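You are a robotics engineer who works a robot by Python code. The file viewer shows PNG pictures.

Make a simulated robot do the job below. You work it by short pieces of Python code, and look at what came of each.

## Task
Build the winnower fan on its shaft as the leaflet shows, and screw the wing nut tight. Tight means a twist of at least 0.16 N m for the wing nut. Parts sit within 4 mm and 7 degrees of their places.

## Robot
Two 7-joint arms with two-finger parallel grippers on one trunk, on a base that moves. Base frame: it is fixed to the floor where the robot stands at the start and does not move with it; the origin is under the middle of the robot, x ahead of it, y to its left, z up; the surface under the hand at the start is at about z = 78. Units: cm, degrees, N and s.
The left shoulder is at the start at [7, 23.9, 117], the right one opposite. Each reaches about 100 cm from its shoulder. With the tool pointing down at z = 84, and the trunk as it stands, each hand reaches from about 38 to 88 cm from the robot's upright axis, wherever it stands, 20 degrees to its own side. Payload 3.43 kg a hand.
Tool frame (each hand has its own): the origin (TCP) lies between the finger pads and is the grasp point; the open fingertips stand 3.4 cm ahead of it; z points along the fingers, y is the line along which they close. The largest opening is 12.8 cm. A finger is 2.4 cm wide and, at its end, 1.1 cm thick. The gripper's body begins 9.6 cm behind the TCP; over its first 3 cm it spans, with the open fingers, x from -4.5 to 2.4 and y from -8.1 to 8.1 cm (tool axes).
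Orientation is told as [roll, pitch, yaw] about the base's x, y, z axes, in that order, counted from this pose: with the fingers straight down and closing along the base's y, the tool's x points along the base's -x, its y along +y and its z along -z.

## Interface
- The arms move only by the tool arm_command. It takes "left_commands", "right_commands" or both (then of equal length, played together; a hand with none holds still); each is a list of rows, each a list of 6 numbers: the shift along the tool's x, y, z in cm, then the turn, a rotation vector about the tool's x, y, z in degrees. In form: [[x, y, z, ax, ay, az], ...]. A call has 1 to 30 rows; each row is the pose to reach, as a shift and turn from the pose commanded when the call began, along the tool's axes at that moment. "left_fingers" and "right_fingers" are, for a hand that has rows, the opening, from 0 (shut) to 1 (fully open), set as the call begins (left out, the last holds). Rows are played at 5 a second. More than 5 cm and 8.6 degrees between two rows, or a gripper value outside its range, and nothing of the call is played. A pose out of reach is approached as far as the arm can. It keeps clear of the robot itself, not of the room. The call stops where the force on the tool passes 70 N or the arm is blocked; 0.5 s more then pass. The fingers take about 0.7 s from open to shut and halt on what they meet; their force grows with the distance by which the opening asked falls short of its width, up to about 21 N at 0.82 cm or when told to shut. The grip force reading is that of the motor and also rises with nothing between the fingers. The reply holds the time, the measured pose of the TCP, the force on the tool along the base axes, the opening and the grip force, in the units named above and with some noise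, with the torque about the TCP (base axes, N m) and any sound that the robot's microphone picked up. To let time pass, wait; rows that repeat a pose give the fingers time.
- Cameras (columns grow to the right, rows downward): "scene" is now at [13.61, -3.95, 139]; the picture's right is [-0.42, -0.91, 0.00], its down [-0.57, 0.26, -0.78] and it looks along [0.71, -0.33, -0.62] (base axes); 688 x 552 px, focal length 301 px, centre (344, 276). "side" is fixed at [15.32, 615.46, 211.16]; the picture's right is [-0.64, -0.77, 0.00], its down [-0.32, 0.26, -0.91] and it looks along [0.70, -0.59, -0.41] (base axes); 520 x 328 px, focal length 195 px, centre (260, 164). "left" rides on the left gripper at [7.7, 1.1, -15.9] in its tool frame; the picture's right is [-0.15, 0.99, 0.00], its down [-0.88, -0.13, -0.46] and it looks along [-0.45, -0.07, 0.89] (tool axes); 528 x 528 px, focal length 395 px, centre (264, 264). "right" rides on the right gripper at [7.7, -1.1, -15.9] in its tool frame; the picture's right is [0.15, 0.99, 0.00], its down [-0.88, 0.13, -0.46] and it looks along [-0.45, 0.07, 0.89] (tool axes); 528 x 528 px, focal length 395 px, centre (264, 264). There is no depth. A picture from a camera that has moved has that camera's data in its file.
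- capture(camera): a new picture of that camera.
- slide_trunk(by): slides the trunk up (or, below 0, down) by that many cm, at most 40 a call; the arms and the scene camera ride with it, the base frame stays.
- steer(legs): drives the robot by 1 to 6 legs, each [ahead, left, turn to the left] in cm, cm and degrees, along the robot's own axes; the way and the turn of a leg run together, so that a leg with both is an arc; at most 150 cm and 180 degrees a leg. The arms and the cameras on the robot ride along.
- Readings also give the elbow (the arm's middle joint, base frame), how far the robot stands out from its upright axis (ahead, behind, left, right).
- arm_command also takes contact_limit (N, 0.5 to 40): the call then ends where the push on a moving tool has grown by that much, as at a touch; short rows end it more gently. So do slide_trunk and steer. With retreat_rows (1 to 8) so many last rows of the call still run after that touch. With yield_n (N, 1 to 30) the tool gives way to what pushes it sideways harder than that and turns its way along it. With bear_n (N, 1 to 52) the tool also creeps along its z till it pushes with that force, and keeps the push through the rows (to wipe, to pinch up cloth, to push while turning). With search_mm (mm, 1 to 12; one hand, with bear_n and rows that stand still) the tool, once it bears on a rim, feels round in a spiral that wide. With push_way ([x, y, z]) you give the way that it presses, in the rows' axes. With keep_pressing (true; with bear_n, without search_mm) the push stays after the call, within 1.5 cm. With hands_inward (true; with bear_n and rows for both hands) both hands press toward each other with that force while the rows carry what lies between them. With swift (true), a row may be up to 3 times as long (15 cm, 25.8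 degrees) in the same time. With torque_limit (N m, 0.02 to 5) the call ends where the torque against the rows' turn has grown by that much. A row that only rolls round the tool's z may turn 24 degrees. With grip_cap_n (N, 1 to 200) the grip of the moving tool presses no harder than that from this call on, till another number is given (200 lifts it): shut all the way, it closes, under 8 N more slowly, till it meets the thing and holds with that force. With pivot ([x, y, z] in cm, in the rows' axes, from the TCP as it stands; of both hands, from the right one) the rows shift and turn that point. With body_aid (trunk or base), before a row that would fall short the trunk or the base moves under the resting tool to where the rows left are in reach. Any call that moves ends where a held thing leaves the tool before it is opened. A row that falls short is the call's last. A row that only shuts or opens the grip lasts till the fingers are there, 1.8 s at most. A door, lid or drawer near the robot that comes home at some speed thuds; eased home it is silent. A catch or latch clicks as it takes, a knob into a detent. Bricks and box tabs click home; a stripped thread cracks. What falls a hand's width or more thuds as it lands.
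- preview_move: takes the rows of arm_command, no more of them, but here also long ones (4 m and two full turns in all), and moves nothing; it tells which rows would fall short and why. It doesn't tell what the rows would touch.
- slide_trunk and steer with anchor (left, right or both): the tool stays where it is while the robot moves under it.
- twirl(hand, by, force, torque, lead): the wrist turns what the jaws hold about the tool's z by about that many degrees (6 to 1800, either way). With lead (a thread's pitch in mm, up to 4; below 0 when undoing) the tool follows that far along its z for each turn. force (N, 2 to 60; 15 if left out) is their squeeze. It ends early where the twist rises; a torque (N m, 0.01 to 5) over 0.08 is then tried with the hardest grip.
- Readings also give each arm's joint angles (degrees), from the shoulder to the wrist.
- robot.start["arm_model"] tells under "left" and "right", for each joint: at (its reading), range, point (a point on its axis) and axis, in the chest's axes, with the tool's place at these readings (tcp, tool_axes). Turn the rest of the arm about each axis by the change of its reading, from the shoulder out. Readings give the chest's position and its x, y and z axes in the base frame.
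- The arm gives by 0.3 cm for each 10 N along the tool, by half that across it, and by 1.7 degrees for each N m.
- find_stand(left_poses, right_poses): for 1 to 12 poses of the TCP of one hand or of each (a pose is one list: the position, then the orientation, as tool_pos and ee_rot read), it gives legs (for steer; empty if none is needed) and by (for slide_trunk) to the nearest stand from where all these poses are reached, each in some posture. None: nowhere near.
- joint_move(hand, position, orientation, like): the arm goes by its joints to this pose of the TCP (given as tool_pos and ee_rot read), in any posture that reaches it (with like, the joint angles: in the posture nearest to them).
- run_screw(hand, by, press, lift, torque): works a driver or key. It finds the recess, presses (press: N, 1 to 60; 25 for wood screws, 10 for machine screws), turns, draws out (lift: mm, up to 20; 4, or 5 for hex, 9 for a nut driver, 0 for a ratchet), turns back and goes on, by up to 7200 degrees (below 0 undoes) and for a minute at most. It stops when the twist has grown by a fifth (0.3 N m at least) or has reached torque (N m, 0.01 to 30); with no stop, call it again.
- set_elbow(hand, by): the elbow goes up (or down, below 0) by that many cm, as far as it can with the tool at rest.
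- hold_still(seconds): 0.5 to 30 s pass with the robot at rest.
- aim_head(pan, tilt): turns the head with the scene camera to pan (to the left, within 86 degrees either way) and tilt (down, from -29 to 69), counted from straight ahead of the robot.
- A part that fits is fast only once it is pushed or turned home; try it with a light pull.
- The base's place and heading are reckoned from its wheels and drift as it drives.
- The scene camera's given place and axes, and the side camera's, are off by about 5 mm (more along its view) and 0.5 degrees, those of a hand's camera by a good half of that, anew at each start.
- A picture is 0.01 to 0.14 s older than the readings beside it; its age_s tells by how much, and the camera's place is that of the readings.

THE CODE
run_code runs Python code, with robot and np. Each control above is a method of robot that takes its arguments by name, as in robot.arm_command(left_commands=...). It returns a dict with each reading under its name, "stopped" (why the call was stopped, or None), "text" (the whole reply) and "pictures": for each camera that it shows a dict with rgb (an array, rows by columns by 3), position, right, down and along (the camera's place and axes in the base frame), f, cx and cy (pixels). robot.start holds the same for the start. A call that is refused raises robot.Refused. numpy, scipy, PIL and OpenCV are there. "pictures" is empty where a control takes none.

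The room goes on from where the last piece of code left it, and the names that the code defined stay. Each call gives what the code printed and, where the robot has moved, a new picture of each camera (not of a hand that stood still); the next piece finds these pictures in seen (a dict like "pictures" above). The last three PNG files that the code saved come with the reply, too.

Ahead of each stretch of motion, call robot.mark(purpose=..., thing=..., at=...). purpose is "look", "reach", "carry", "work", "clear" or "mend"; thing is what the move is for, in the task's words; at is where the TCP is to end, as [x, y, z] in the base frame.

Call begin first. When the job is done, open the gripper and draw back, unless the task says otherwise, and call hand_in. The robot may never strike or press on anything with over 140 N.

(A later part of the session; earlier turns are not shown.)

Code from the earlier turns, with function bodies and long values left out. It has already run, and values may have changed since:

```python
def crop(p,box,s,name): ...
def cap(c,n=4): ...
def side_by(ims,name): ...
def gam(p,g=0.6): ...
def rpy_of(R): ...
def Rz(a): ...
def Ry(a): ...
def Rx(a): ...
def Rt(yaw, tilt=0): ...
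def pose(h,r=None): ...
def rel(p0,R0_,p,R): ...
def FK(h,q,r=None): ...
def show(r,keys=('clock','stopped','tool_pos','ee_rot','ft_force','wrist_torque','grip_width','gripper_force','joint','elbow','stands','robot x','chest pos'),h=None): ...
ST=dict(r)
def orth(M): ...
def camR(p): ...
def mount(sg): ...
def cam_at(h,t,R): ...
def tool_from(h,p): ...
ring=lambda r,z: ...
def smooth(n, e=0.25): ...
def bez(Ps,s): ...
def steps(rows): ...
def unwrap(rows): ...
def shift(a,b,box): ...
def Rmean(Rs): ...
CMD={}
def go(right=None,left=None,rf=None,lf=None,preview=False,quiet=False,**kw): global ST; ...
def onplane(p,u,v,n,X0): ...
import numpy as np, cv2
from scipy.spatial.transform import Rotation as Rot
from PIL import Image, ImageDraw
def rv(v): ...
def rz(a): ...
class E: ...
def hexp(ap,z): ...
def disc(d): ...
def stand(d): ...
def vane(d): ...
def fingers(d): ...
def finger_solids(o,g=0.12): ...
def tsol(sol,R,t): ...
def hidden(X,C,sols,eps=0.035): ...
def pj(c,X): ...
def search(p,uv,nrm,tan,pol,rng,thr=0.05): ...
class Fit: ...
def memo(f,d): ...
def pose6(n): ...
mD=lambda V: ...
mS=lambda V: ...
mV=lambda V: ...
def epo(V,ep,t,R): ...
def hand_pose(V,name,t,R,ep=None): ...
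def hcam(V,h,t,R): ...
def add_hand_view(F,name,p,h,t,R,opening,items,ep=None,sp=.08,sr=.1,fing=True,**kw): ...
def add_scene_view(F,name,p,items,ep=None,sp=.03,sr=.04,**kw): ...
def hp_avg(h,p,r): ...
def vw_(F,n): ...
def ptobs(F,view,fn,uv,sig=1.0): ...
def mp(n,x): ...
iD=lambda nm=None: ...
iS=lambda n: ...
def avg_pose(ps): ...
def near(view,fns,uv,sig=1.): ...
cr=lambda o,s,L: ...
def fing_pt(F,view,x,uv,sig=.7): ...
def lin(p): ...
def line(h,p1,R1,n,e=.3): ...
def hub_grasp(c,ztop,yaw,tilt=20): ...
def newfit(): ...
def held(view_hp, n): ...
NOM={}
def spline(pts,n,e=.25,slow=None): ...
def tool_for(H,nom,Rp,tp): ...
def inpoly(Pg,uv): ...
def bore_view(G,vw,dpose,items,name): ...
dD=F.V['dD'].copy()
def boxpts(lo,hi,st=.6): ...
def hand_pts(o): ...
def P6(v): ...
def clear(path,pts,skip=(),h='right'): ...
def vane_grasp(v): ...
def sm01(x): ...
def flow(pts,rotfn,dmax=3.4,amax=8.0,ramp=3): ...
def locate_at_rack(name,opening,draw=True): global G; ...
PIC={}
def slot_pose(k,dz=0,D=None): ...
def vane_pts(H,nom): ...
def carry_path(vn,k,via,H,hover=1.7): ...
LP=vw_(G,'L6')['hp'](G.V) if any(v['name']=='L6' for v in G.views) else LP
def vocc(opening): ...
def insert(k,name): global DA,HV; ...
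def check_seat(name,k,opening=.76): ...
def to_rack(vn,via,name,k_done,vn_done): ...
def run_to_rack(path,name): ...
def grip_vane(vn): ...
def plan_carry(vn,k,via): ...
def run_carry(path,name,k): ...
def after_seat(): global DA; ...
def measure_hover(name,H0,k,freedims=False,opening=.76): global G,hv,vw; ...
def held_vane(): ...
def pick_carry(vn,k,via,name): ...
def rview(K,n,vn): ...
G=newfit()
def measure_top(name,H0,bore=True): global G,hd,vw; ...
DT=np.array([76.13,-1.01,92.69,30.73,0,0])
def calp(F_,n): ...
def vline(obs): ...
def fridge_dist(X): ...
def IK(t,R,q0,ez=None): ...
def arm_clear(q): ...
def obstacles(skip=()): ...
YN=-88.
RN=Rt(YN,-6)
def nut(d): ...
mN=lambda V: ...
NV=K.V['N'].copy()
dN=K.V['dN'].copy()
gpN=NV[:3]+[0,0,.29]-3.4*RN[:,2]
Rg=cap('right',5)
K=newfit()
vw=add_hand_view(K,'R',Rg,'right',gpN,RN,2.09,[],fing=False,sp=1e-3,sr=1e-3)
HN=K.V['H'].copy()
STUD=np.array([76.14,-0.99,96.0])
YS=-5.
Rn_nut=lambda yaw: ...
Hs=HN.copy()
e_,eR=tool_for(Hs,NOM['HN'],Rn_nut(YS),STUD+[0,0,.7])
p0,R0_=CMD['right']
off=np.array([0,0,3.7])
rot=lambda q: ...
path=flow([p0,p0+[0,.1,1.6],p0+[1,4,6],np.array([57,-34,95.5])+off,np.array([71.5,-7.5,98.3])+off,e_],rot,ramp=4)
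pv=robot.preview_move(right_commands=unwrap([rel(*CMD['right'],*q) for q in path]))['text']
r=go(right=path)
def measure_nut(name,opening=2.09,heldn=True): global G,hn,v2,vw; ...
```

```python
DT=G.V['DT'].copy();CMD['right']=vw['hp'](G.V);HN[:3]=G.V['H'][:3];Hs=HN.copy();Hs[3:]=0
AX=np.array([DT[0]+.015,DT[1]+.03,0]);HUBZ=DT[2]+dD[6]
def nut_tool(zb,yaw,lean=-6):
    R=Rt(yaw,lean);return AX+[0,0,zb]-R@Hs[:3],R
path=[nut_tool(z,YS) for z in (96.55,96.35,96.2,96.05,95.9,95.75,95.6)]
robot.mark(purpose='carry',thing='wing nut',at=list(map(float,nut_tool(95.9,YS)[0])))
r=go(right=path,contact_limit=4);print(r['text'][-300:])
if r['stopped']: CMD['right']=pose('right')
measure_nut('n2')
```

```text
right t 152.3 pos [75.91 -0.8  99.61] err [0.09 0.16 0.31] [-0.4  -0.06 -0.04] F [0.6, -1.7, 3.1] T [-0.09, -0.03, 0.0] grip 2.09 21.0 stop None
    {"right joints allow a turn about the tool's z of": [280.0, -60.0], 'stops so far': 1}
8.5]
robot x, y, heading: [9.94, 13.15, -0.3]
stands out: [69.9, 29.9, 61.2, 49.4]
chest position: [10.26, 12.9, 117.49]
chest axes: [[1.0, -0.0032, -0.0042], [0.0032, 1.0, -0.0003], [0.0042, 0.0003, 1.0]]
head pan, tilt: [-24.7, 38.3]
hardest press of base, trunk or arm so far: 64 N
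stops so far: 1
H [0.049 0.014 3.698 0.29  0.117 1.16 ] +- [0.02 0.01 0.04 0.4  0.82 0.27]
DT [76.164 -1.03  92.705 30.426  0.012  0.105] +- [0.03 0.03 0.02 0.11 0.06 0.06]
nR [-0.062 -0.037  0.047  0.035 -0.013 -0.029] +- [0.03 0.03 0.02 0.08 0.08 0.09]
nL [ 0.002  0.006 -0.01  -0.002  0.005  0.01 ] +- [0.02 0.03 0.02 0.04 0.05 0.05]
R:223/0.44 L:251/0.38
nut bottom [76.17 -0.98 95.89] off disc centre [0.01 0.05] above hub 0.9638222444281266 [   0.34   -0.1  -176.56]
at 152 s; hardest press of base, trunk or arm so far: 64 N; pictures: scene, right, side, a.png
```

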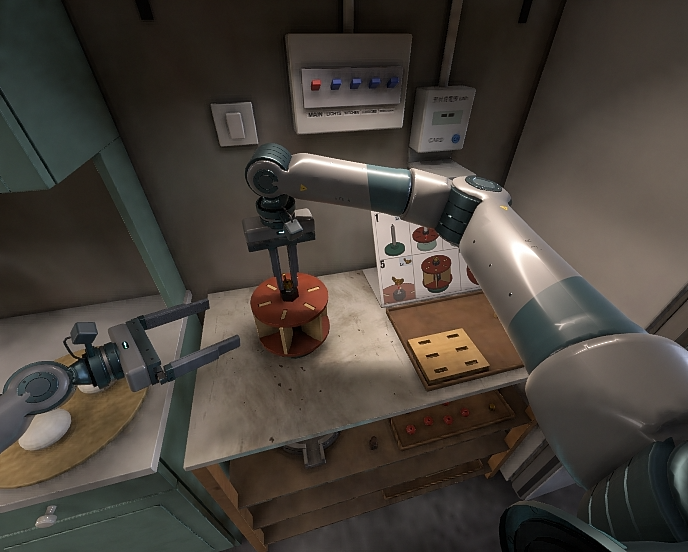

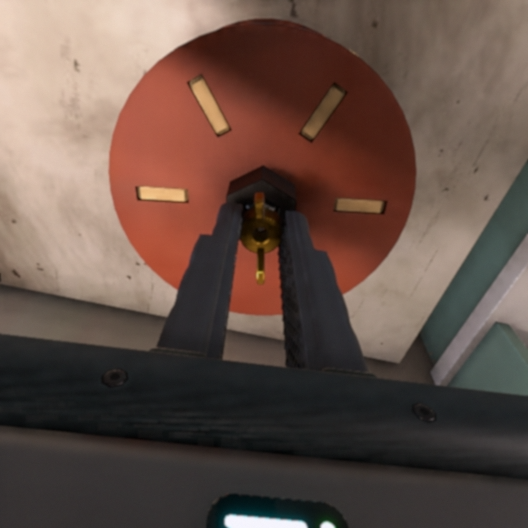

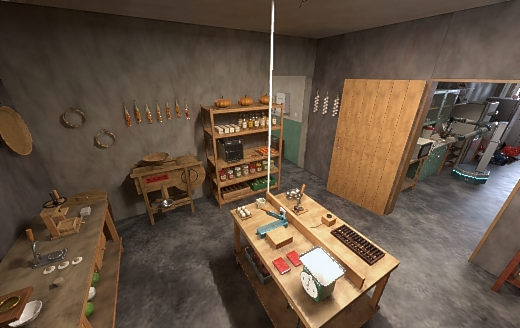

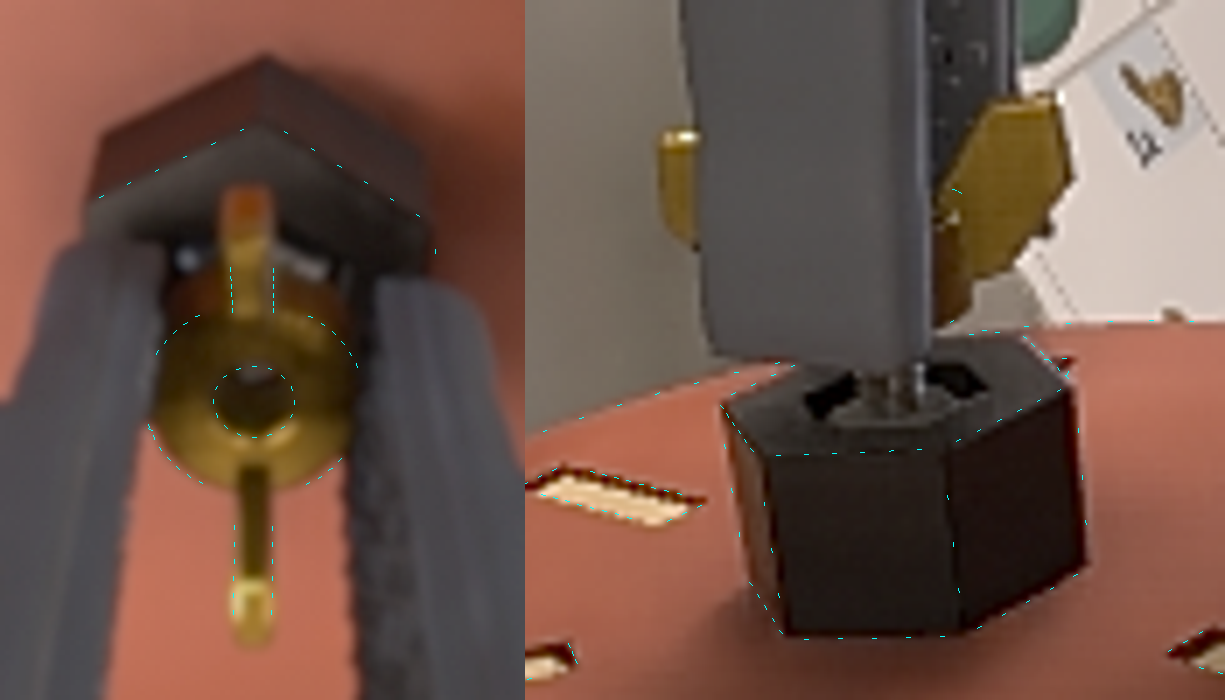

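```python
path=[nut_tool(95.6,YS+(-252-YS)*(i+1)/30) for i in range(30)]
go(right=path,preview=True)
robot.mark(purpose='work',thing='wing nut',at=list(map(float,path[-1][0])))
r=go(right=path,bear_n=4,torque_limit=.15);print(r['text'][-500:])
CMD['right']=pose('right')
measure_nut('n3')
```

```text
right (np.float64(0.04979989594140658), np.float64(8.233333333333402))
every row is in reach
right t 159.0 pos [76.2  -1.26 99.06] err [-0.06  0.07 -0.24] [-0.19  0.25  0.03] F [-4.7, -2.9, 4.9] T [0.05, 0.19, 0.03] grip 1.96 21.4 stop None
    {"right joints allow a turn about the tool's z of": [40.0, -300.0], 'stops so far': 1}
int angles: [84.2, 28.2, -71.8, 86.0, -91.5, 101.5, 128.9]
right_elbow: [55.87, -28.54, 114.58]
right joints allow a turn about the tool's z of: [40.0, -300.0]
trunk travel left (down, up): [-65.5, 28.5]
robot x, y, heading: [9.94, 13.15, -0.3]
stands out: [74.0, 29.9, 61.2, 49.7]
chest position: [10.31, 12.97, 117.43]
chest axes: [[1.0, -0.0031, -0.0033], [0.0031, 1.0, -0.0002], [0.0033, 0.0002, 1.0]]
head pan, tilt: [-24.7, 38.3]
hardest press of base, trunk or arm so far: 64 N
stops so far: 1
H [ 0.042 -0.023  3.712 -0.283 -0.279 -0.531] +- [0.02 0.01 0.02 0.4  0.63 0.43]
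DT [76.16  -0.993 92.704 30.262 -0.109 -0.006] +- [0.03 0.03 0.02 0.1  0.07 0.07]
nR [ 0.094 -0.141 -0.006  0.069  0.028 -0.01 ] +- [0.03 0.03 0.02 0.08 0.08 0.09]
nL [-0.017 -0.    -0.002 -0.009  0.001 -0.013] +- [0.02 0.03 0.02 0.04 0.05 0.05]
R:195/0.41 L:265/0.40
nut bottom [76.2  -1.01 95.39] off disc centre [ 0.04 -0.02] above hub 0.4654402430896565 [ -0.56   0.37 -61.72]
at 159 s; hardest press of base, trunk or arm so far: 64 N; pictures: scene, right, side, a.png
```

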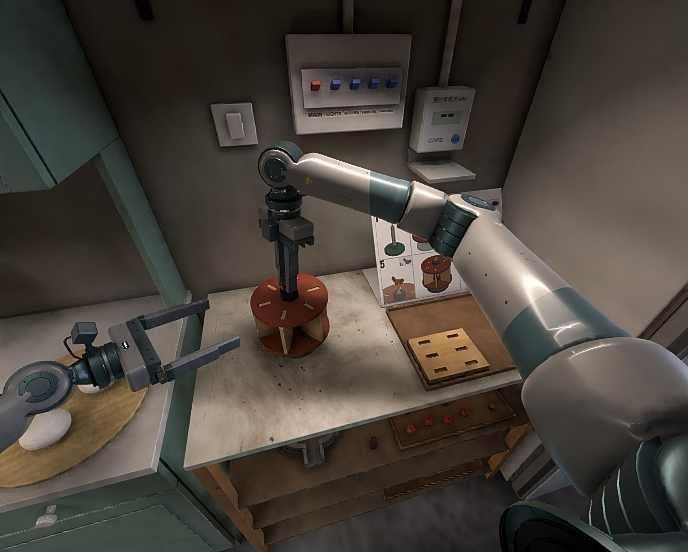

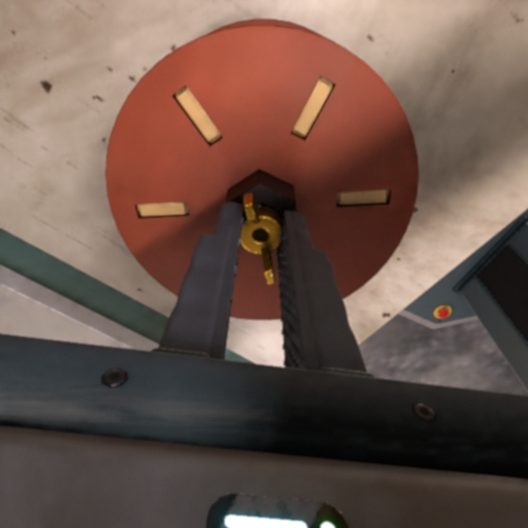

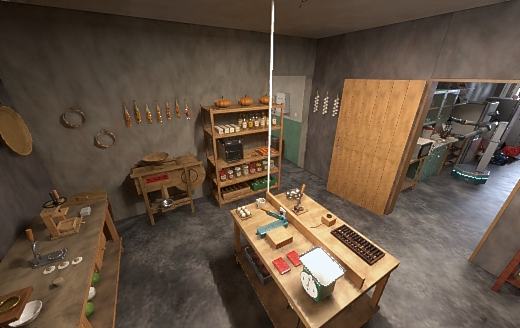

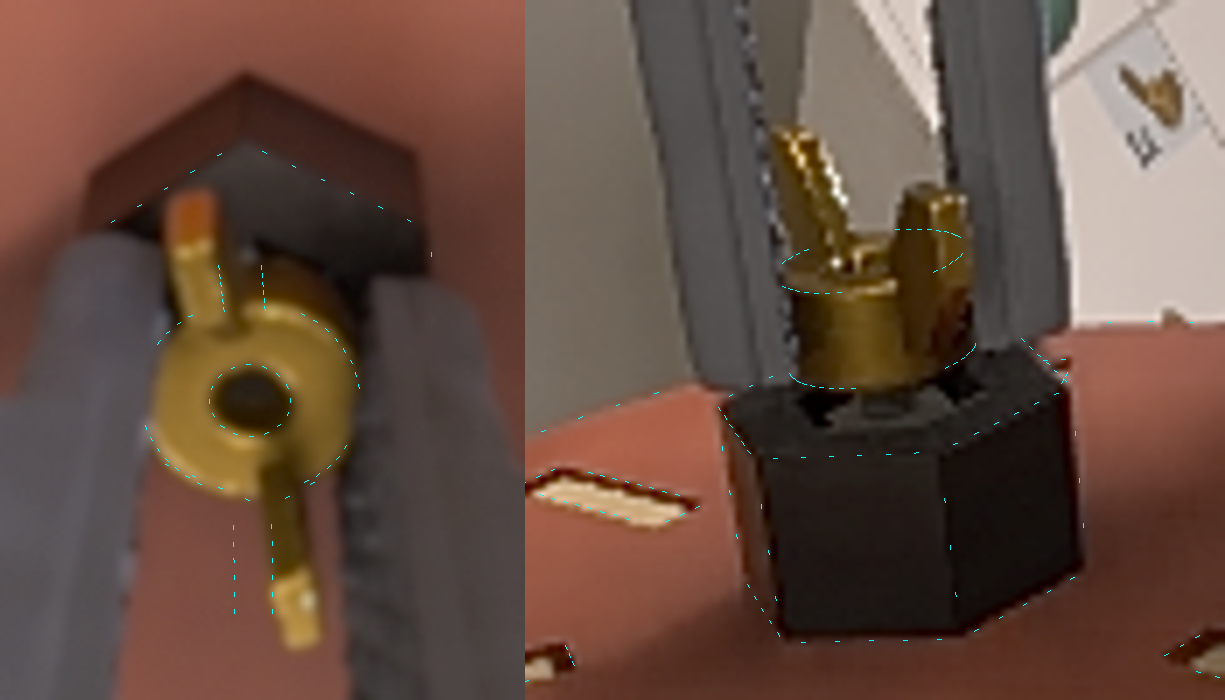

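```python
def wing_az(p,cam,zb):
    # darkest/brightest-independent: score brass-coloured wing tips on a circle at wing height
    best=[]
    rgb=p['rgb'].astype(float)
    return None
G.par['H'][0][3:]=[0,0,-15];G.par['H'][1][3:]=[0,0,-15];G.par['H'][2][3:]=[.5,2,6]
G.par['H'][0][3:]=Rot.from_matrix(NOM['HN']@rz(15)@NOM['HN'].T).as_rotvec(degrees=True);G.par['H'][1][3:]=G.par['H'][0][3:]
G.run((3,2,1.5,1.5));G.report(['H','nR']);R,t=hn(G.V);print(t,Rot.from_matrix(R).as_euler('xyz',degrees=True))
G.draw('R',(210,155,315,295),600).save('a.png')
WA=Rot.from_matrix(R).as_euler('xyz',degrees=True)[2];ZB=t[2]
tf,Rf=vw['hp'](G.V);print(tf,rpy_of(Rf))
```

```text
H [  0.036  -0.026   3.706  -1.781  -0.682 -13.648] +- [0.02 0.01 0.02 0.41 0.65 0.32]
nR [ 0.099 -0.145 -0.007  0.078  0.042 -0.016] +- [0.03 0.03 0.02 0.08 0.08 0.09]
R:205/0.42 L:265/0.40
[76.2  -1.01 95.4 ] [ -0.5    0.91 -48.52]
[76.31 -1.35 99.09] [  0.4  -6.  108. ]
at 159 s; hardest press of base, trunk or arm so far: 64 N; pictures: a.png
```

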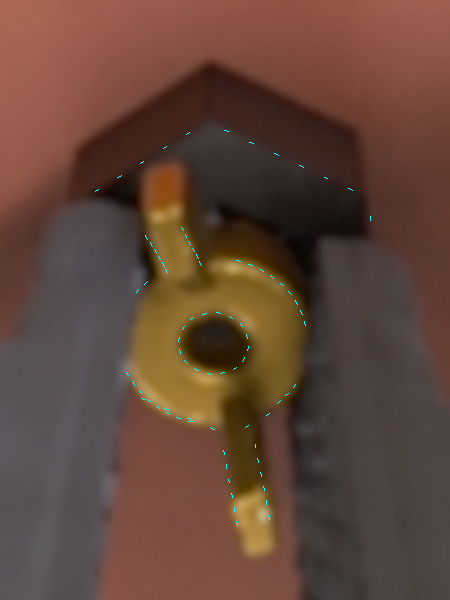

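```python
CMD['right']=(tf+np.array([.07,.04,-.12]),Rf)
AX=np.array([76.17,-1.0,0])
def up_tool(zb,yaw): return AX+[0,0,zb+3.7],Rt(yaw)
def roll(zb0,zb1,y0,y1,step=23.5,soft=True):
    n=int(np.ceil(abs(y1-y0)/step))
    return [up_tool(zb0+(zb1-zb0)*(i+1)/n,y0+(y1-y0)*(i+1)/n) for i in range(n)]
p0,R0_=CMD['right']
path=[(p0,R0_),up_tool(ZB,-248)]+roll(ZB,ZB,-248,-71)
robot.mark(purpose='work',thing='wing nut',at=list(map(float,path[-1][0])))
r=go(right=path,rf=5.8)
def measure_free(name,opening,zb,wa):
    global G,vw,v2
    pr_,pl_=cap('right',4),cap('left',4);PIC['R'+name]=pr_;PIC['L'+name]=pl_
    G=newfit();G.add('dN',dN,0);G.add('DT',DT,[.04,.04,.015,1.5,.15,.15]);G.add('N',[AX[0],AX[1],zb,wa,0,0],[.04,.04,.15,8,1,1])
    a=hp_avg('right',pr_,ST)
    vw=add_hand_view(G,'R',pr_,'right',(2*a[0]+CMD['right'][0])/3,Rmean([a[1],a[1],CMD['right'][1]]),opening,[(mD,pose6('DT'),['rim','slot','hub']),(mN,pose6('N'),['nt','nh','nw'])],fing=False)
    v2=add_hand_view(G,'L',pl_,'left',*LP,12.8,[(mD,pose6('DT'),['rim','rimb','slot','hub','hubb','hubv']),(mN,pose6('N'),['nt','nb'])],fing=False,sp=.03,sr=.05)
    o2=v2['occ'];v2['occ']=lambda V:o2(V)+tsol(finger_solids(opening,.1),*vw['hp'](V)[::-1])
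    G.run((3,3,2,1.5,1.5));G.report(['N','DT','nR'])
    t,R=vw['hp'](G.V);N=G.V['N'];print('gap',N[2]-G.V['DT'][2]-dD[6],'fingertip mid - nut',t+3.4*R[:,2]-N[:3],rpy_of(R),'hand-cmd',t-CMD['right'][0])
    side_by([G.draw('R',(210,155,315,295),650),G.draw('L',(225,65,325,165),700)],'a.png')
measure_free('n4',5.8,ZB,WA)
```

```text
right t 162.7 pos [76.37 -0.88 99.16] err [0.2  0.12 0.06] [0.09 0.03 0.2 ] F [-0.2, 0.9, 0.1] T [0.04, 0.02, 0.03] grip 5.77 0.0 stop None
    {"right joints allow a turn about the tool's z of": [220.0, -120.0], 'stops so far': 1}
N [ 76.156  -1.028  95.391 -46.083   0.463   0.537] +- [0.02 0.03 0.02 0.4  0.56 0.58]
DT [76.157 -1.028 92.71  30.433  0.067  0.07 ] +- [0.02 0.02 0.01 0.1  0.06 0.06]
nR [-0.006  0.063 -0.08  -0.077  0.003  0.006] +- [0.02 0.02 0.02 0.08 0.08 0.09]
R:267/0.42 L:294/0.36
gap 0.45954249381447854 fingertip mid - nut [0.12 0.14 0.26] [  0.08  -0.02 -70.86] hand-cmd [ 0.1   0.11 -0.05]
at 163 s; hardest press of base, trunk or arm so far: 64 N; pictures: scene, right, side, a.png
```

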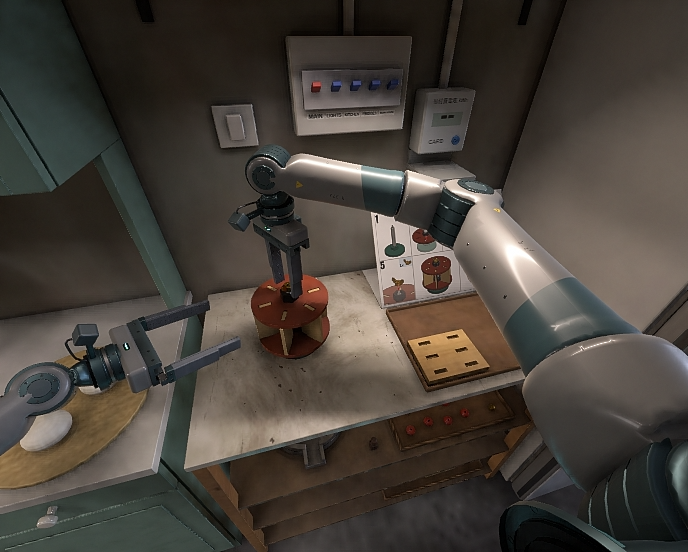

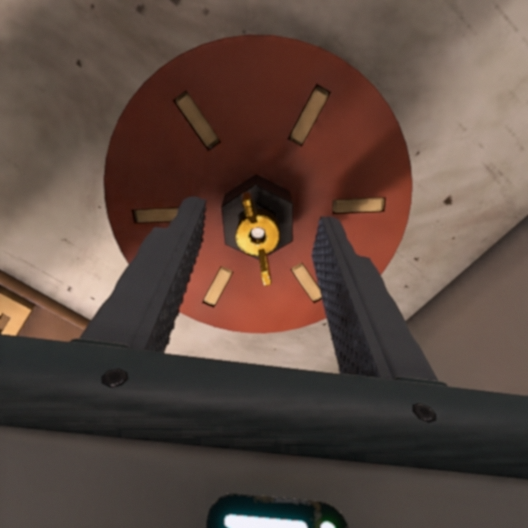

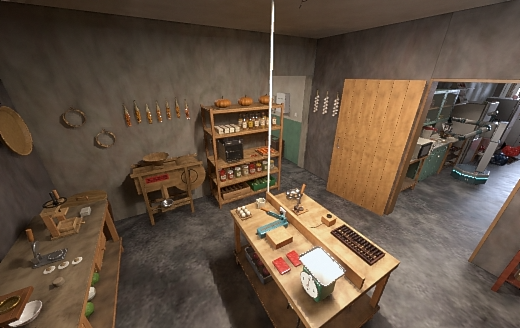

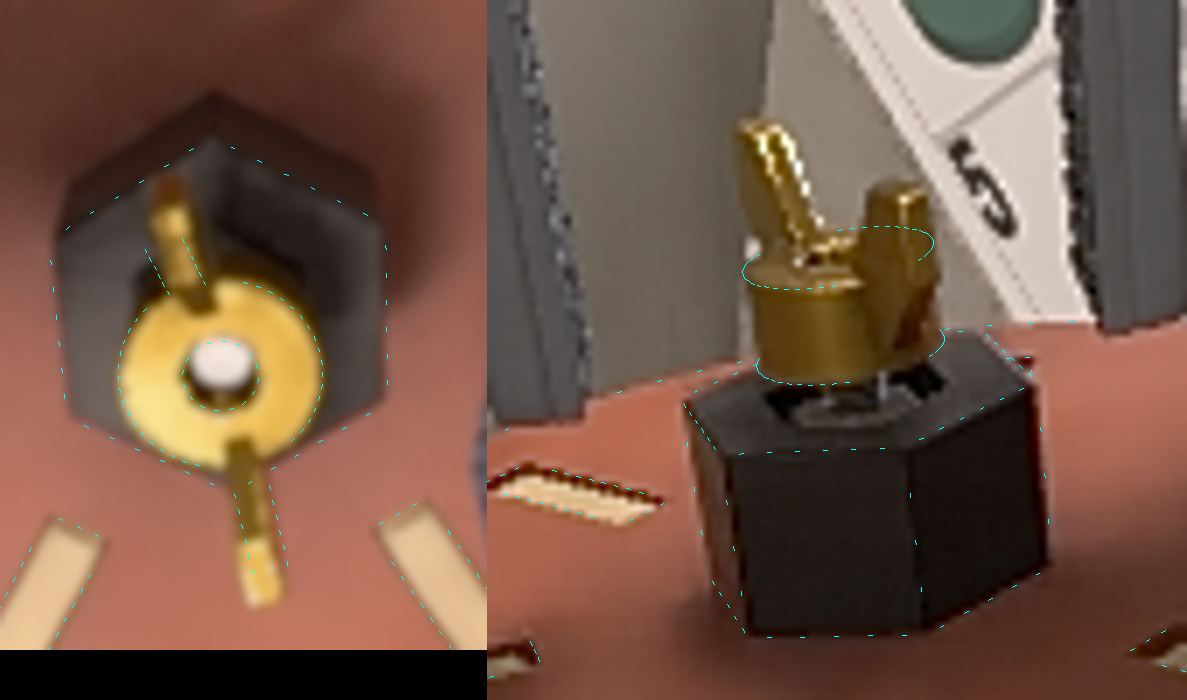

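```python
def stroke(by=180,step=23.5,tl=.14,bear=3):
    global AX,ZB,WA,DT,Y1
    CMD['right']=vw['hp'](G.V);N=G.V['N'];DT=G.V['DT'].copy();AX=np.array([(N[0]+DT[0])/2,(N[1]+DT[1])/2,0]);ZB=N[2]
    y0=rpy_of(CMD['right'][1])[2];Y1=y0-by
    path=[up_tool(ZB,y0)]*3+roll(ZB,ZB,y0,Y1,step)
    robot.mark(purpose='work',thing='wing nut',at=list(map(float,path[-1][0])))
    r=go(right=path,rf=0,bear_n=bear,torque_limit=tl);return r
r=stroke()
print(r['text'][-200:])
def measure_held(name,zb):
    t,R=pose('right');c=CMD['right'];CMD['right']=(np.array([c[0][0],c[0][1],t[2]]),c[1])
    if ST['stopped']:CMD['right']=(t,R)
    measure_free(name,ST['right_grip_width'],zb,rpy_of(R)[2]+180+23)
measure_held('n5',pose('right')[0][2]-3.7)
```

```text
right t 166.6 pos [76.22 -0.88 99.08] err [ 0.06  0.15 -0.01] [-0.09 -0.03 -0.04] F [-1.1, 4.0, 1.6] T [0.03, 0.02, 0.03] grip 1.98 20.7 stop None
    {"right joints allow a turn about the tool's z of": [40.0, -300.0], 'stops so far': 1}
: [10.35, 13.02, 117.8]
chest axes: [[1.0, -0.003, -0.0042], [0.003, 1.0, -0.0011], [0.0042, 0.001, 1.0]]
head pan, tilt: [-24.7, 38.3]
hardest press of base, trunk or arm so far: 64 N
stops so far: 1
N [ 76.181  -1.042  95.349 312.214   0.466   0.899] +- [0.03 0.03 0.02 0.33 0.58 0.71]
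DT [76.138 -1.032 92.717 30.302  0.026  0.072] +- [0.02 0.02 0.01 0.1  0.07 0.07]
nR [ 0.01  -0.105 -0.058  0.086  0.022  0.015] +- [0.02 0.02 0.02 0.08 0.08 0.09]
R:212/0.32 L:247/0.35
gap 0.4100191192955944 fingertip mid - nut [-0.01 -0.05  0.27] [  0.06  -0.02 109.14] hand-cmd [ 0.02 -0.06 -0.06]
at 167 s; hardest press of base, trunk or arm so far: 64 N; pictures: scene, right, side, a.png
```

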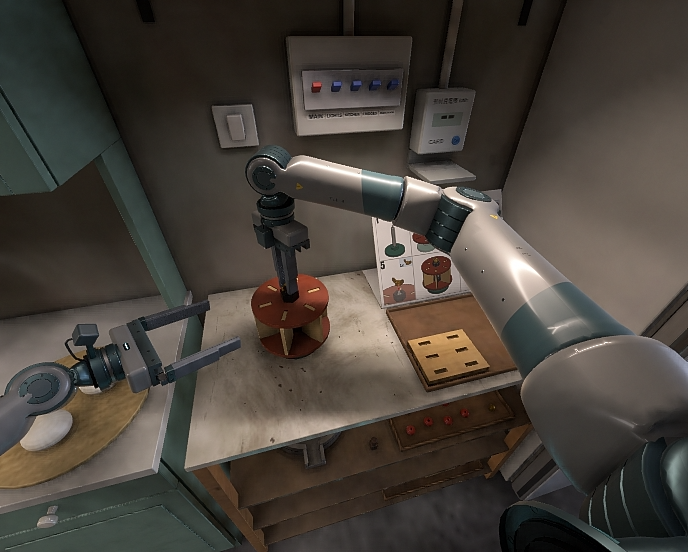

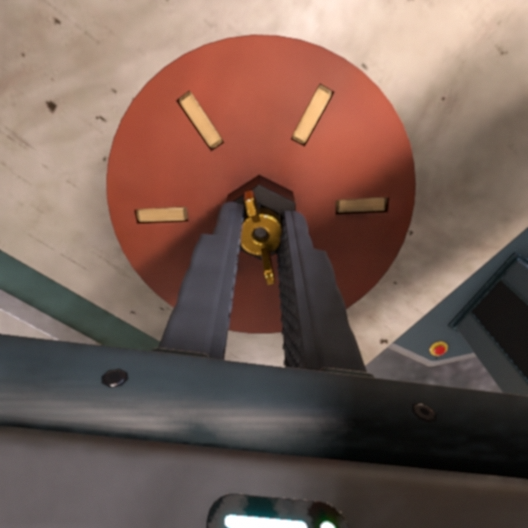

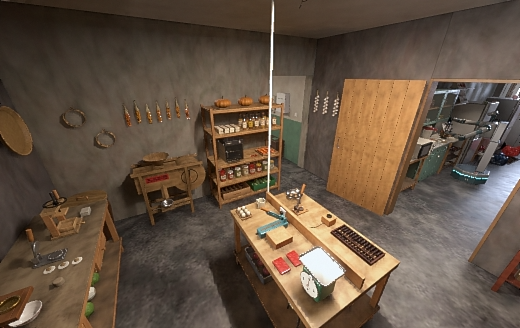

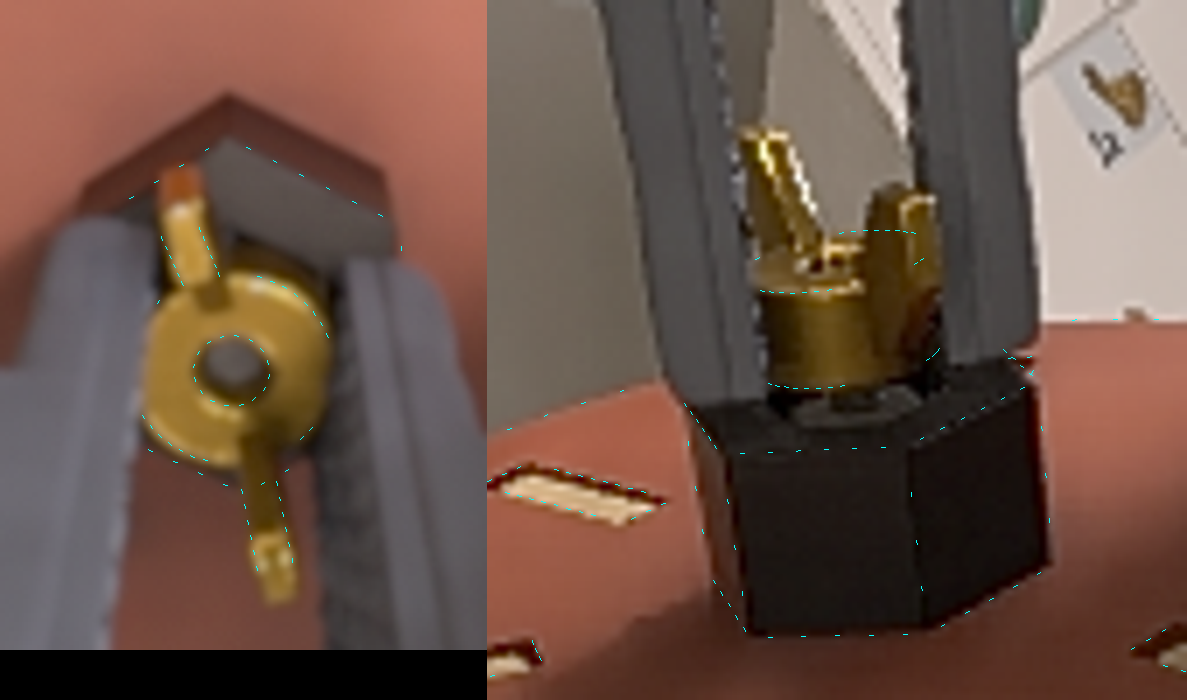

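```python
def back(name):
    global WA,ZB
    N=G.V['N'];ZB=N[2];WA=N[3]
    t,R=vw['hp'](G.V);Fz=ST['right_ft_force'][2]
    c=CMD['right'];CMD['right']=(np.array([c[0][0],c[0][1],t[2]-.03*Fz]),c[1]);p0,R0_=CMD['right']
    y0=rpy_of(R0_)[2];y0=y0-360 if y0>0 else y0
    yt=(WA-22.5-180);yt=(yt+71+90)%180-90-71
    path=[(p0,R0_)]+roll(ZB,ZB,y0,yt)
    r=go(right=path,rf=5.8,quiet=True);assert not r['stopped']
    measure_free(name,5.8,ZB,WA)
import io,contextlib
def quiet(f,*a,keep=('gap','right t','N ')):
    b=io.StringIO()
    try:
        with contextlib.redirect_stdout(b): f(*a)
    finally:
        for l in b.getvalue().splitlines():
            if l.startswith(keep):print(l[:190])
for i in range(3):
    quiet(back,'b%d'%i);quiet(stroke)
    quiet(measure_held,'h%d'%i,pose('right')[0][2]-3.7)
    if ST['stopped'] or abs(ST['right_wrist_torque'][2])>.1: break
```

```text
N [ 76.184  -1.066  95.329 310.906   0.619   0.159] +- [0.02 0.03 0.02 0.34 0.57 0.61]
gap 0.39054811128708566 fingertip mid - nut [-0.08  0.02  0.19] [  0.08  -0.02 -70.3 ] hand-cmd [-0.06 -0.02 -0.13]
right t 173.3 pos [76.24 -0.85 98.86] err [ 0.08  0.19 -0.17] [ 0.22 -0.03 -0.  ] F [-2.2, 3.4, 5.1] T [0.06, 0.19, 0.03] grip 1.98 21.2 stop None
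N [ 76.175  -1.041  95.279 314.174   0.228  -0.601] +- [0.03 0.02 0.02 0.33 0.54 0.75]
gap 0.33941284080628664 fingertip mid - nut [-0.    0.    0.19] [  0.03  -0.21 109.69] hand-cmd [ 0.02 -0.01  0.01]
Traceback (most recent call last):
  File "code72", line 21, in <module>
    quiet(back,'b%d'%i);quiet(stroke)
    ~~~~~^^^^^^^^^^^^^^
  File "code72", line 16, in quiet
    with contextlib.redirect_stdout(b): f(*a)
                                        ~^^^^
  File "code72", line 10, in back
    r=go(right=path,rf=5.8,quiet=True);assert not r['stopped']
  File "code12", line 20, in go
    r=robot.arm_command(**args,**kw);ST=dict(r)
Refused: row 2 steps farther than a row can; nothing moved
at 173 s; hardest press of base, trunk or arm so far: 64 N; pictures: scene, side, a.png
```

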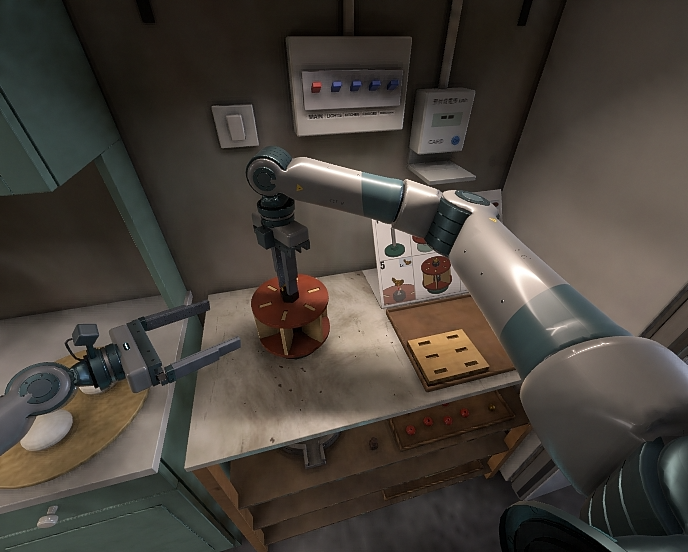

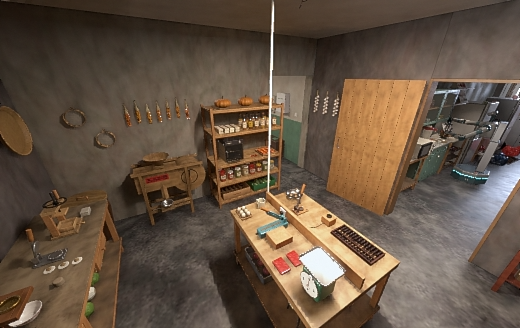

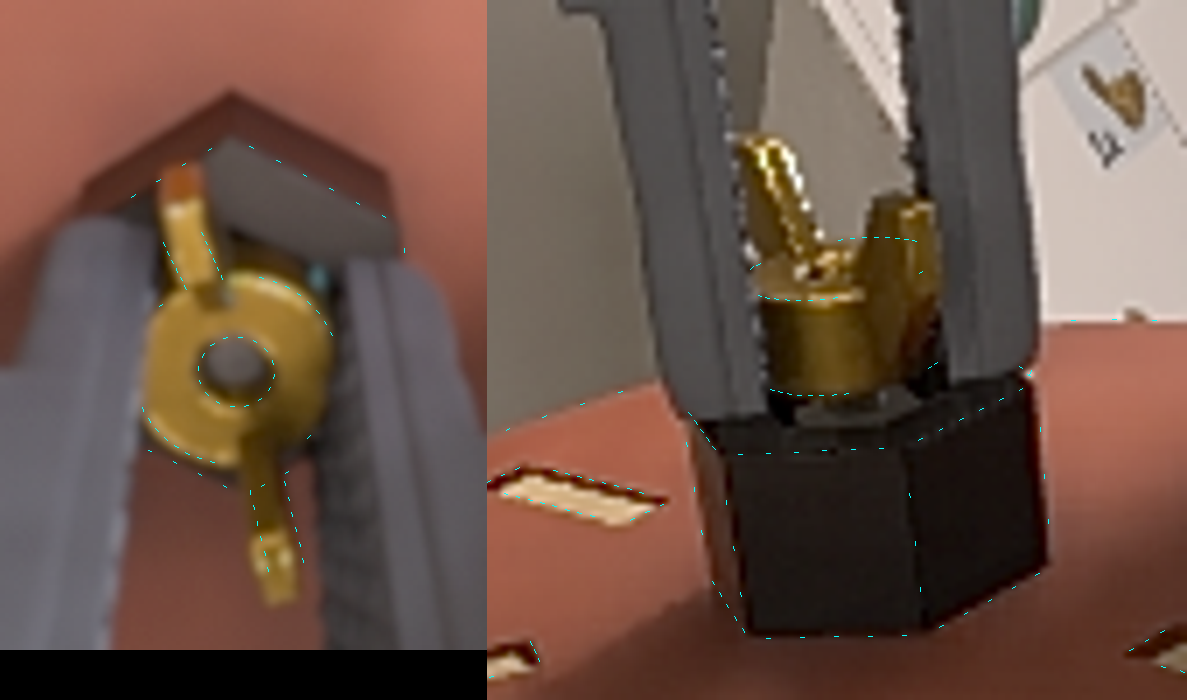

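```python
def up_tool(zb,yaw): return AX+[0,0,zb+3.75],Rt(yaw)
def back(name):
    global WA,ZB
    N=G.V['N'];ZB=N[2];WA=N[3]
    t,R=vw['hp'](G.V);Fz=ST['right_ft_force'][2]
    c=CMD['right'];CMD['right']=(np.array([c[0][0],c[0][1],t[2]-.02*Fz]),c[1]);p0,R0_=CMD['right']
    y0=rpy_of(R0_)[2];y0=y0-360 if y0>0 else y0
    yt=(WA-22.5-180);yt=(yt+71+90)%180-90-71
    path=[(p0,R0_),up_tool(ZB,y0+7)]+roll(ZB,ZB,y0+7,yt)
    r=go(right=path,rf=5.8,quiet=True);assert not r['stopped']
    measure_free(name,5.8,ZB,WA)
for i in range(3):
    quiet(back,'b%d'%(i+1));quiet(stroke)
    quiet(measure_held,'h%d'%(i+1),pose('right')[0][2]-3.7)
    if ST['stopped'] or abs(ST['right_wrist_torque'][2])>.1: break
```

```text
N [ 76.192  -1.066  95.26  311.626   0.699  -0.034] +- [0.02 0.03 0.02 0.34 0.56 0.63]
gap 0.3172115185314337 fingertip mid - nut [-0.09  0.04  0.3 ] [  0.09   0.05 -68.43] hand-cmd [-0.06  0.01 -0.07]
right t 180.4 pos [76.1  -0.88 99.01] err [-0.06  0.16  0.  ] [0.02 0.22 0.03] F [-2.1, 4.1, 1.7] T [0.13, 0.19, 0.04] grip 2.0 21.8 stop None
N [ 76.193  -1.042  95.242 314.263   0.725   0.513] +- [0.03 0.02 0.02 0.3  0.53 0.71]
gap 0.2948794003344486 fingertip mid - nut [-0.07  0.03  0.26] [  0.17  -0.2  111.63] hand-cmd [-0.02  0.01 -0.11]
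N [ 76.186  -1.061  95.197 315.523   0.263   0.801] +- [0.02 0.03 0.02 0.36 0.54 0.63]
gap 0.25070478388113004 fingertip mid - nut [ 0.04 -0.04  0.36] [  0.12  -0.18 -68.24] hand-cmd [ 0.06 -0.05 -0.04]
right t 187.6 pos [76.07 -0.89 98.88] err [-0.08  0.14 -0.07] [0.37 0.15 0.64] F [-1.8, 3.4, 0.9] T [0.15, -0.09, 0.01] grip 1.96 21.0 stop None
N [ 76.186  -1.038  95.189 315.272   0.504   0.85 ] +- [0.03 0.03 0.02 0.31 0.57 0.71]
gap 0.2417601303336281 fingertip mid - nut [-0.08  0.07  0.3 ] [  0.1   -0.36 112.21] hand-cmd [-0.03  0.05  0.01]
N [ 76.163  -1.074  95.134 314.731   0.754  -0.048] +- [0.02 0.03 0.02 0.34 0.55 0.59]
gap 0.18565162264479484 fingertip mid - nut [-0.04  0.01  0.29] [ -0.06  -0.09 -67.16] hand-cmd [-0.02 -0.02 -0.12]
right t 194.3 pos [76.09 -0.91 98.77] err [-0.06  0.13 -0.11] [0.55 0.24 0.56] F [-2.3, 3.9, 1.5] T [0.0, 0.06, 0.08] grip 1.97 21.7 stop None
N [ 76.16   -1.029  95.087 317.914   0.521  -0.612] +- [0.03 0.02 0.02 0.34 0.54 0.77]
gap 0.137558784160714 fingertip mid - nut [-0.02  0.02  0.29] [  0.03  -0.48 113.2 ] hand-cmd [0.01 0.01 0.  ]
at 194 s; hardest press of base, trunk or arm so far: 64 N; pictures: scene, right, side, a.png
```

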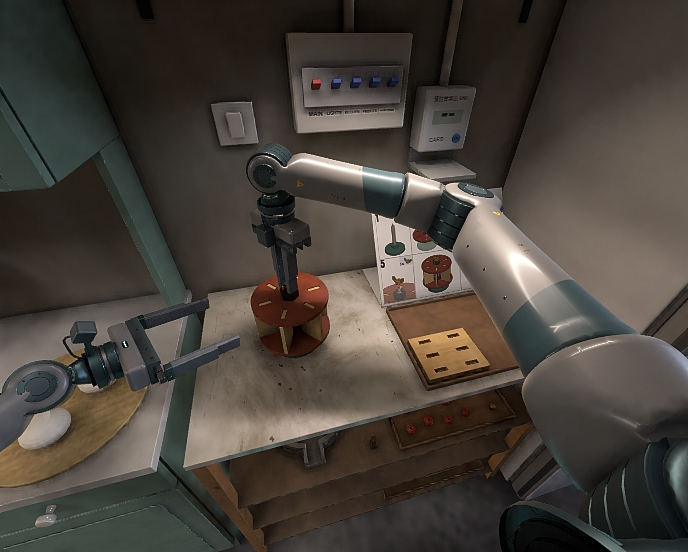

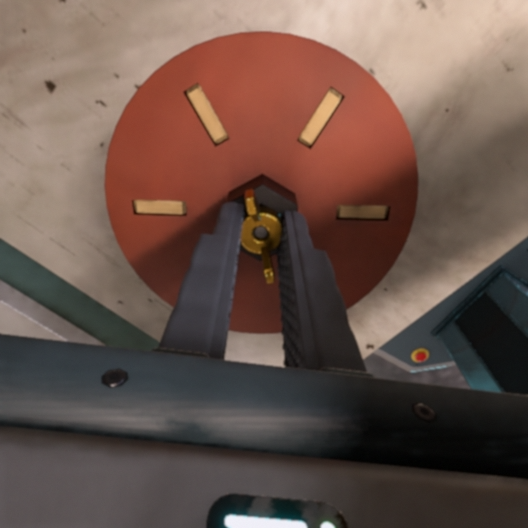

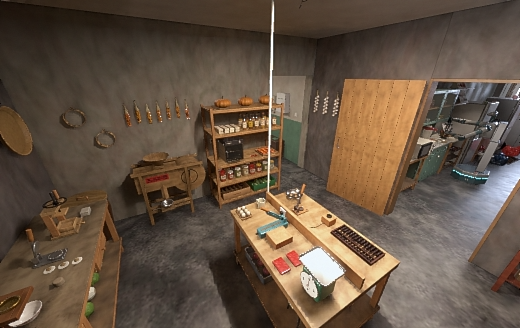

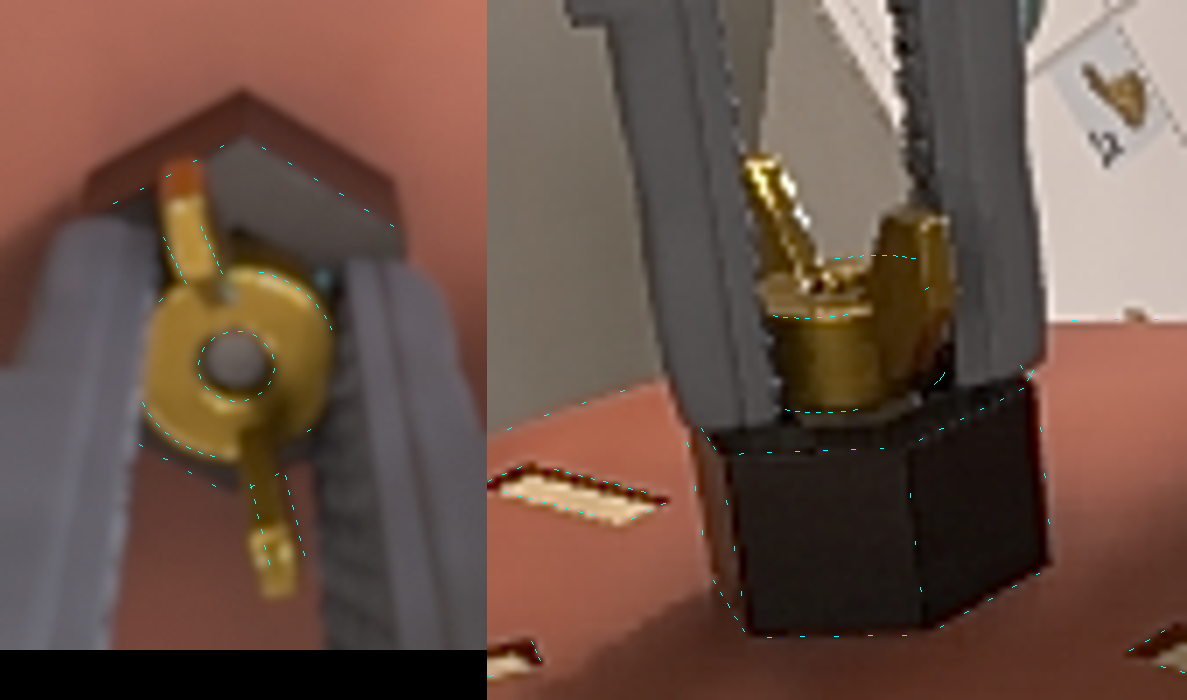

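```python
quiet(back,'b4');quiet(stroke,180,10,.14)
quiet(measure_held,'h4',pose('right')[0][2]-3.7)
print(ST['stopped'],ST['right_wrist_torque'],ST['right_ee_rot'],G.V['DT'])
```

```text
N [ 76.183  -1.05   95.124 316.517   0.665   1.18 ] +- [0.02 0.03 0.02 0.33 0.53 0.59]
gap 0.17221805204094354 fingertip mid - nut [-0.06  0.07  0.21] [ -0.14   0.24 -64.62] hand-cmd [-0.02  0.05 -0.1 ]
right t 200.1 pos [76.14 -1.06 98.76] err [-0.02 -0.02 -0.11] [  0.09   0.28 146.52] F [-0.6, -0.5, 0.9] T [0.03, -0.02, 0.01] grip 1.98 21.4 stop stopped in row 9 (right hand): the torque g
N [ 76.2    -1.048  95.106 103.849   0.891  -0.197] +- [0.02 0.03 0.03 0.37 0.76 0.67]
gap 0.15041825331703906 fingertip mid - nut [-0.07  0.02  0.22] [ -0.12  -0.24 -98.13] hand-cmd [-0.    0.05 -0.03]
stopped in row 9 (right hand): the torque grew by the amount asked; the commanded pose is now the measured one [0.03, -0.02, 0.01] [-0.1, -0.2, -98.1] [76.11 -1.02 92.73 30.59  0.13  0.05]
at 200 s; hardest press of base, trunk or arm so far: 64 N; pictures: scene, right, side, a.png
```

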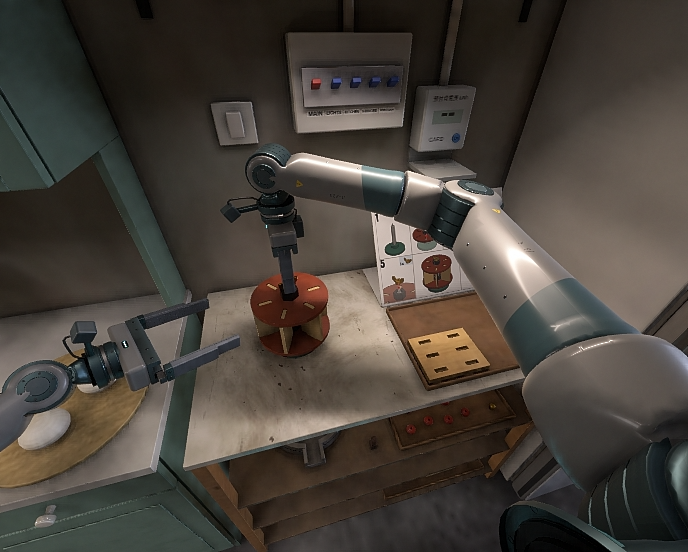

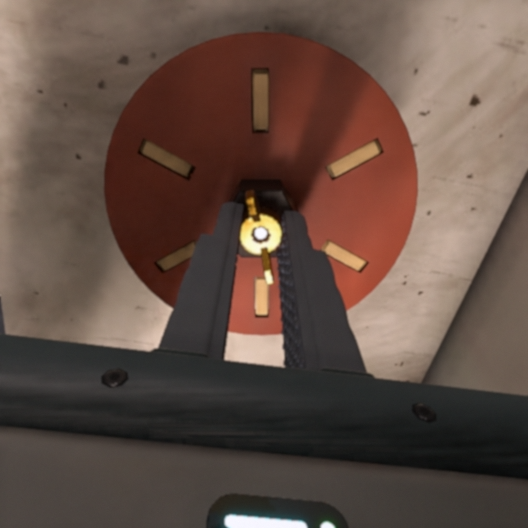

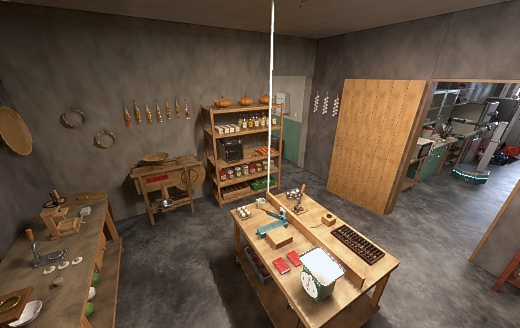

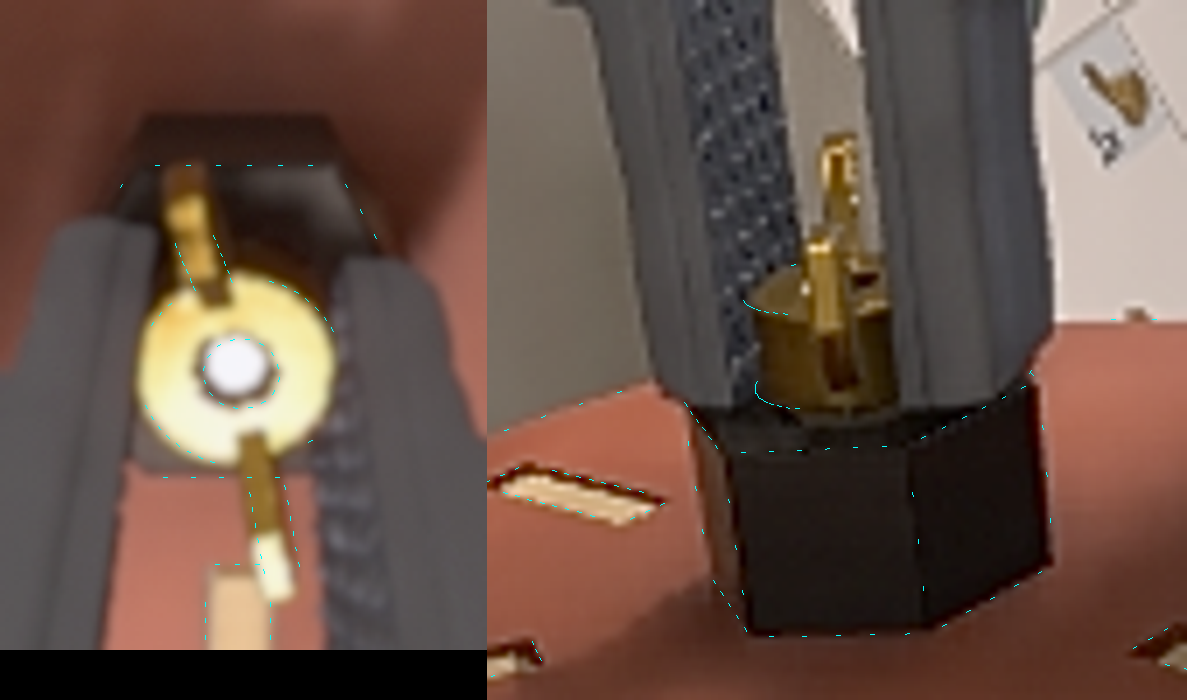

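```python
names=['n4','b0','b1','b2','b3','b4']
box=(255,72,300,135)
side_by([Image.fromarray(gam(PIC['L'+n],.45)['rgb']).crop(box).resize((45*6,63*6),Image.BICUBIC) for n in names],'a.png')
def sh(a,b,box):
    x0,y0,x1,y1=box
    A=cv2.cvtColor(a['rgb'],cv2.COLOR_RGB2GRAY).astype(np.float32);B=cv2.cvtColor(b['rgb'],cv2.COLOR_RGB2GRAY).astype(np.float32)
    W=np.array([[1,0,x0],[0,1,y0]],np.float32);cc,W=cv2.findTransformECC(A[y0:y1,x0:x1],B,W,cv2.MOTION_TRANSLATION,(3,100,1e-6),None,1);return round(cc,2),W[:,2]-[x0,y0]
for a,b in zip(names[:-1],names[1:]):
    print(a,b,'nut',sh(PIC['L'+a],PIC['L'+b],(265,102,287,116)),'hub',sh(PIC['L'+a],PIC['L'+b],(255,140,310,162)))
Lh=cap('left',12)
side_by([Image.fromarray(gam(p,.4)['rgb']).crop((250,100,310,140)).resize((780,520),Image.LANCZOS) for p in (PIC['Lb4'],Lh)],'b.png')
```

```text
n4 b0 nut (0.94, array([-0.  ,  0.92])) hub (1.0, array([-0.03,  0.01]))
b0 b1 nut (0.9, array([0.16, 0.67])) hub (1.0, array([ 0.07, -0.06]))
b1 b2 nut (0.87, array([-0.11,  0.75])) hub (1.0, array([ 0.05, -0.1 ]))
b2 b3 nut (0.89, array([0.34, 0.85])) hub (1.0, array([-0.05,  0.04]))
b3 b4 nut (0.9, array([-0.07,  0.71])) hub (0.99, array([ 0.12, -0.26]))
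at 200 s; hardest press of base, trunk or arm so far: 64 N; pictures: a.png, b.png
```

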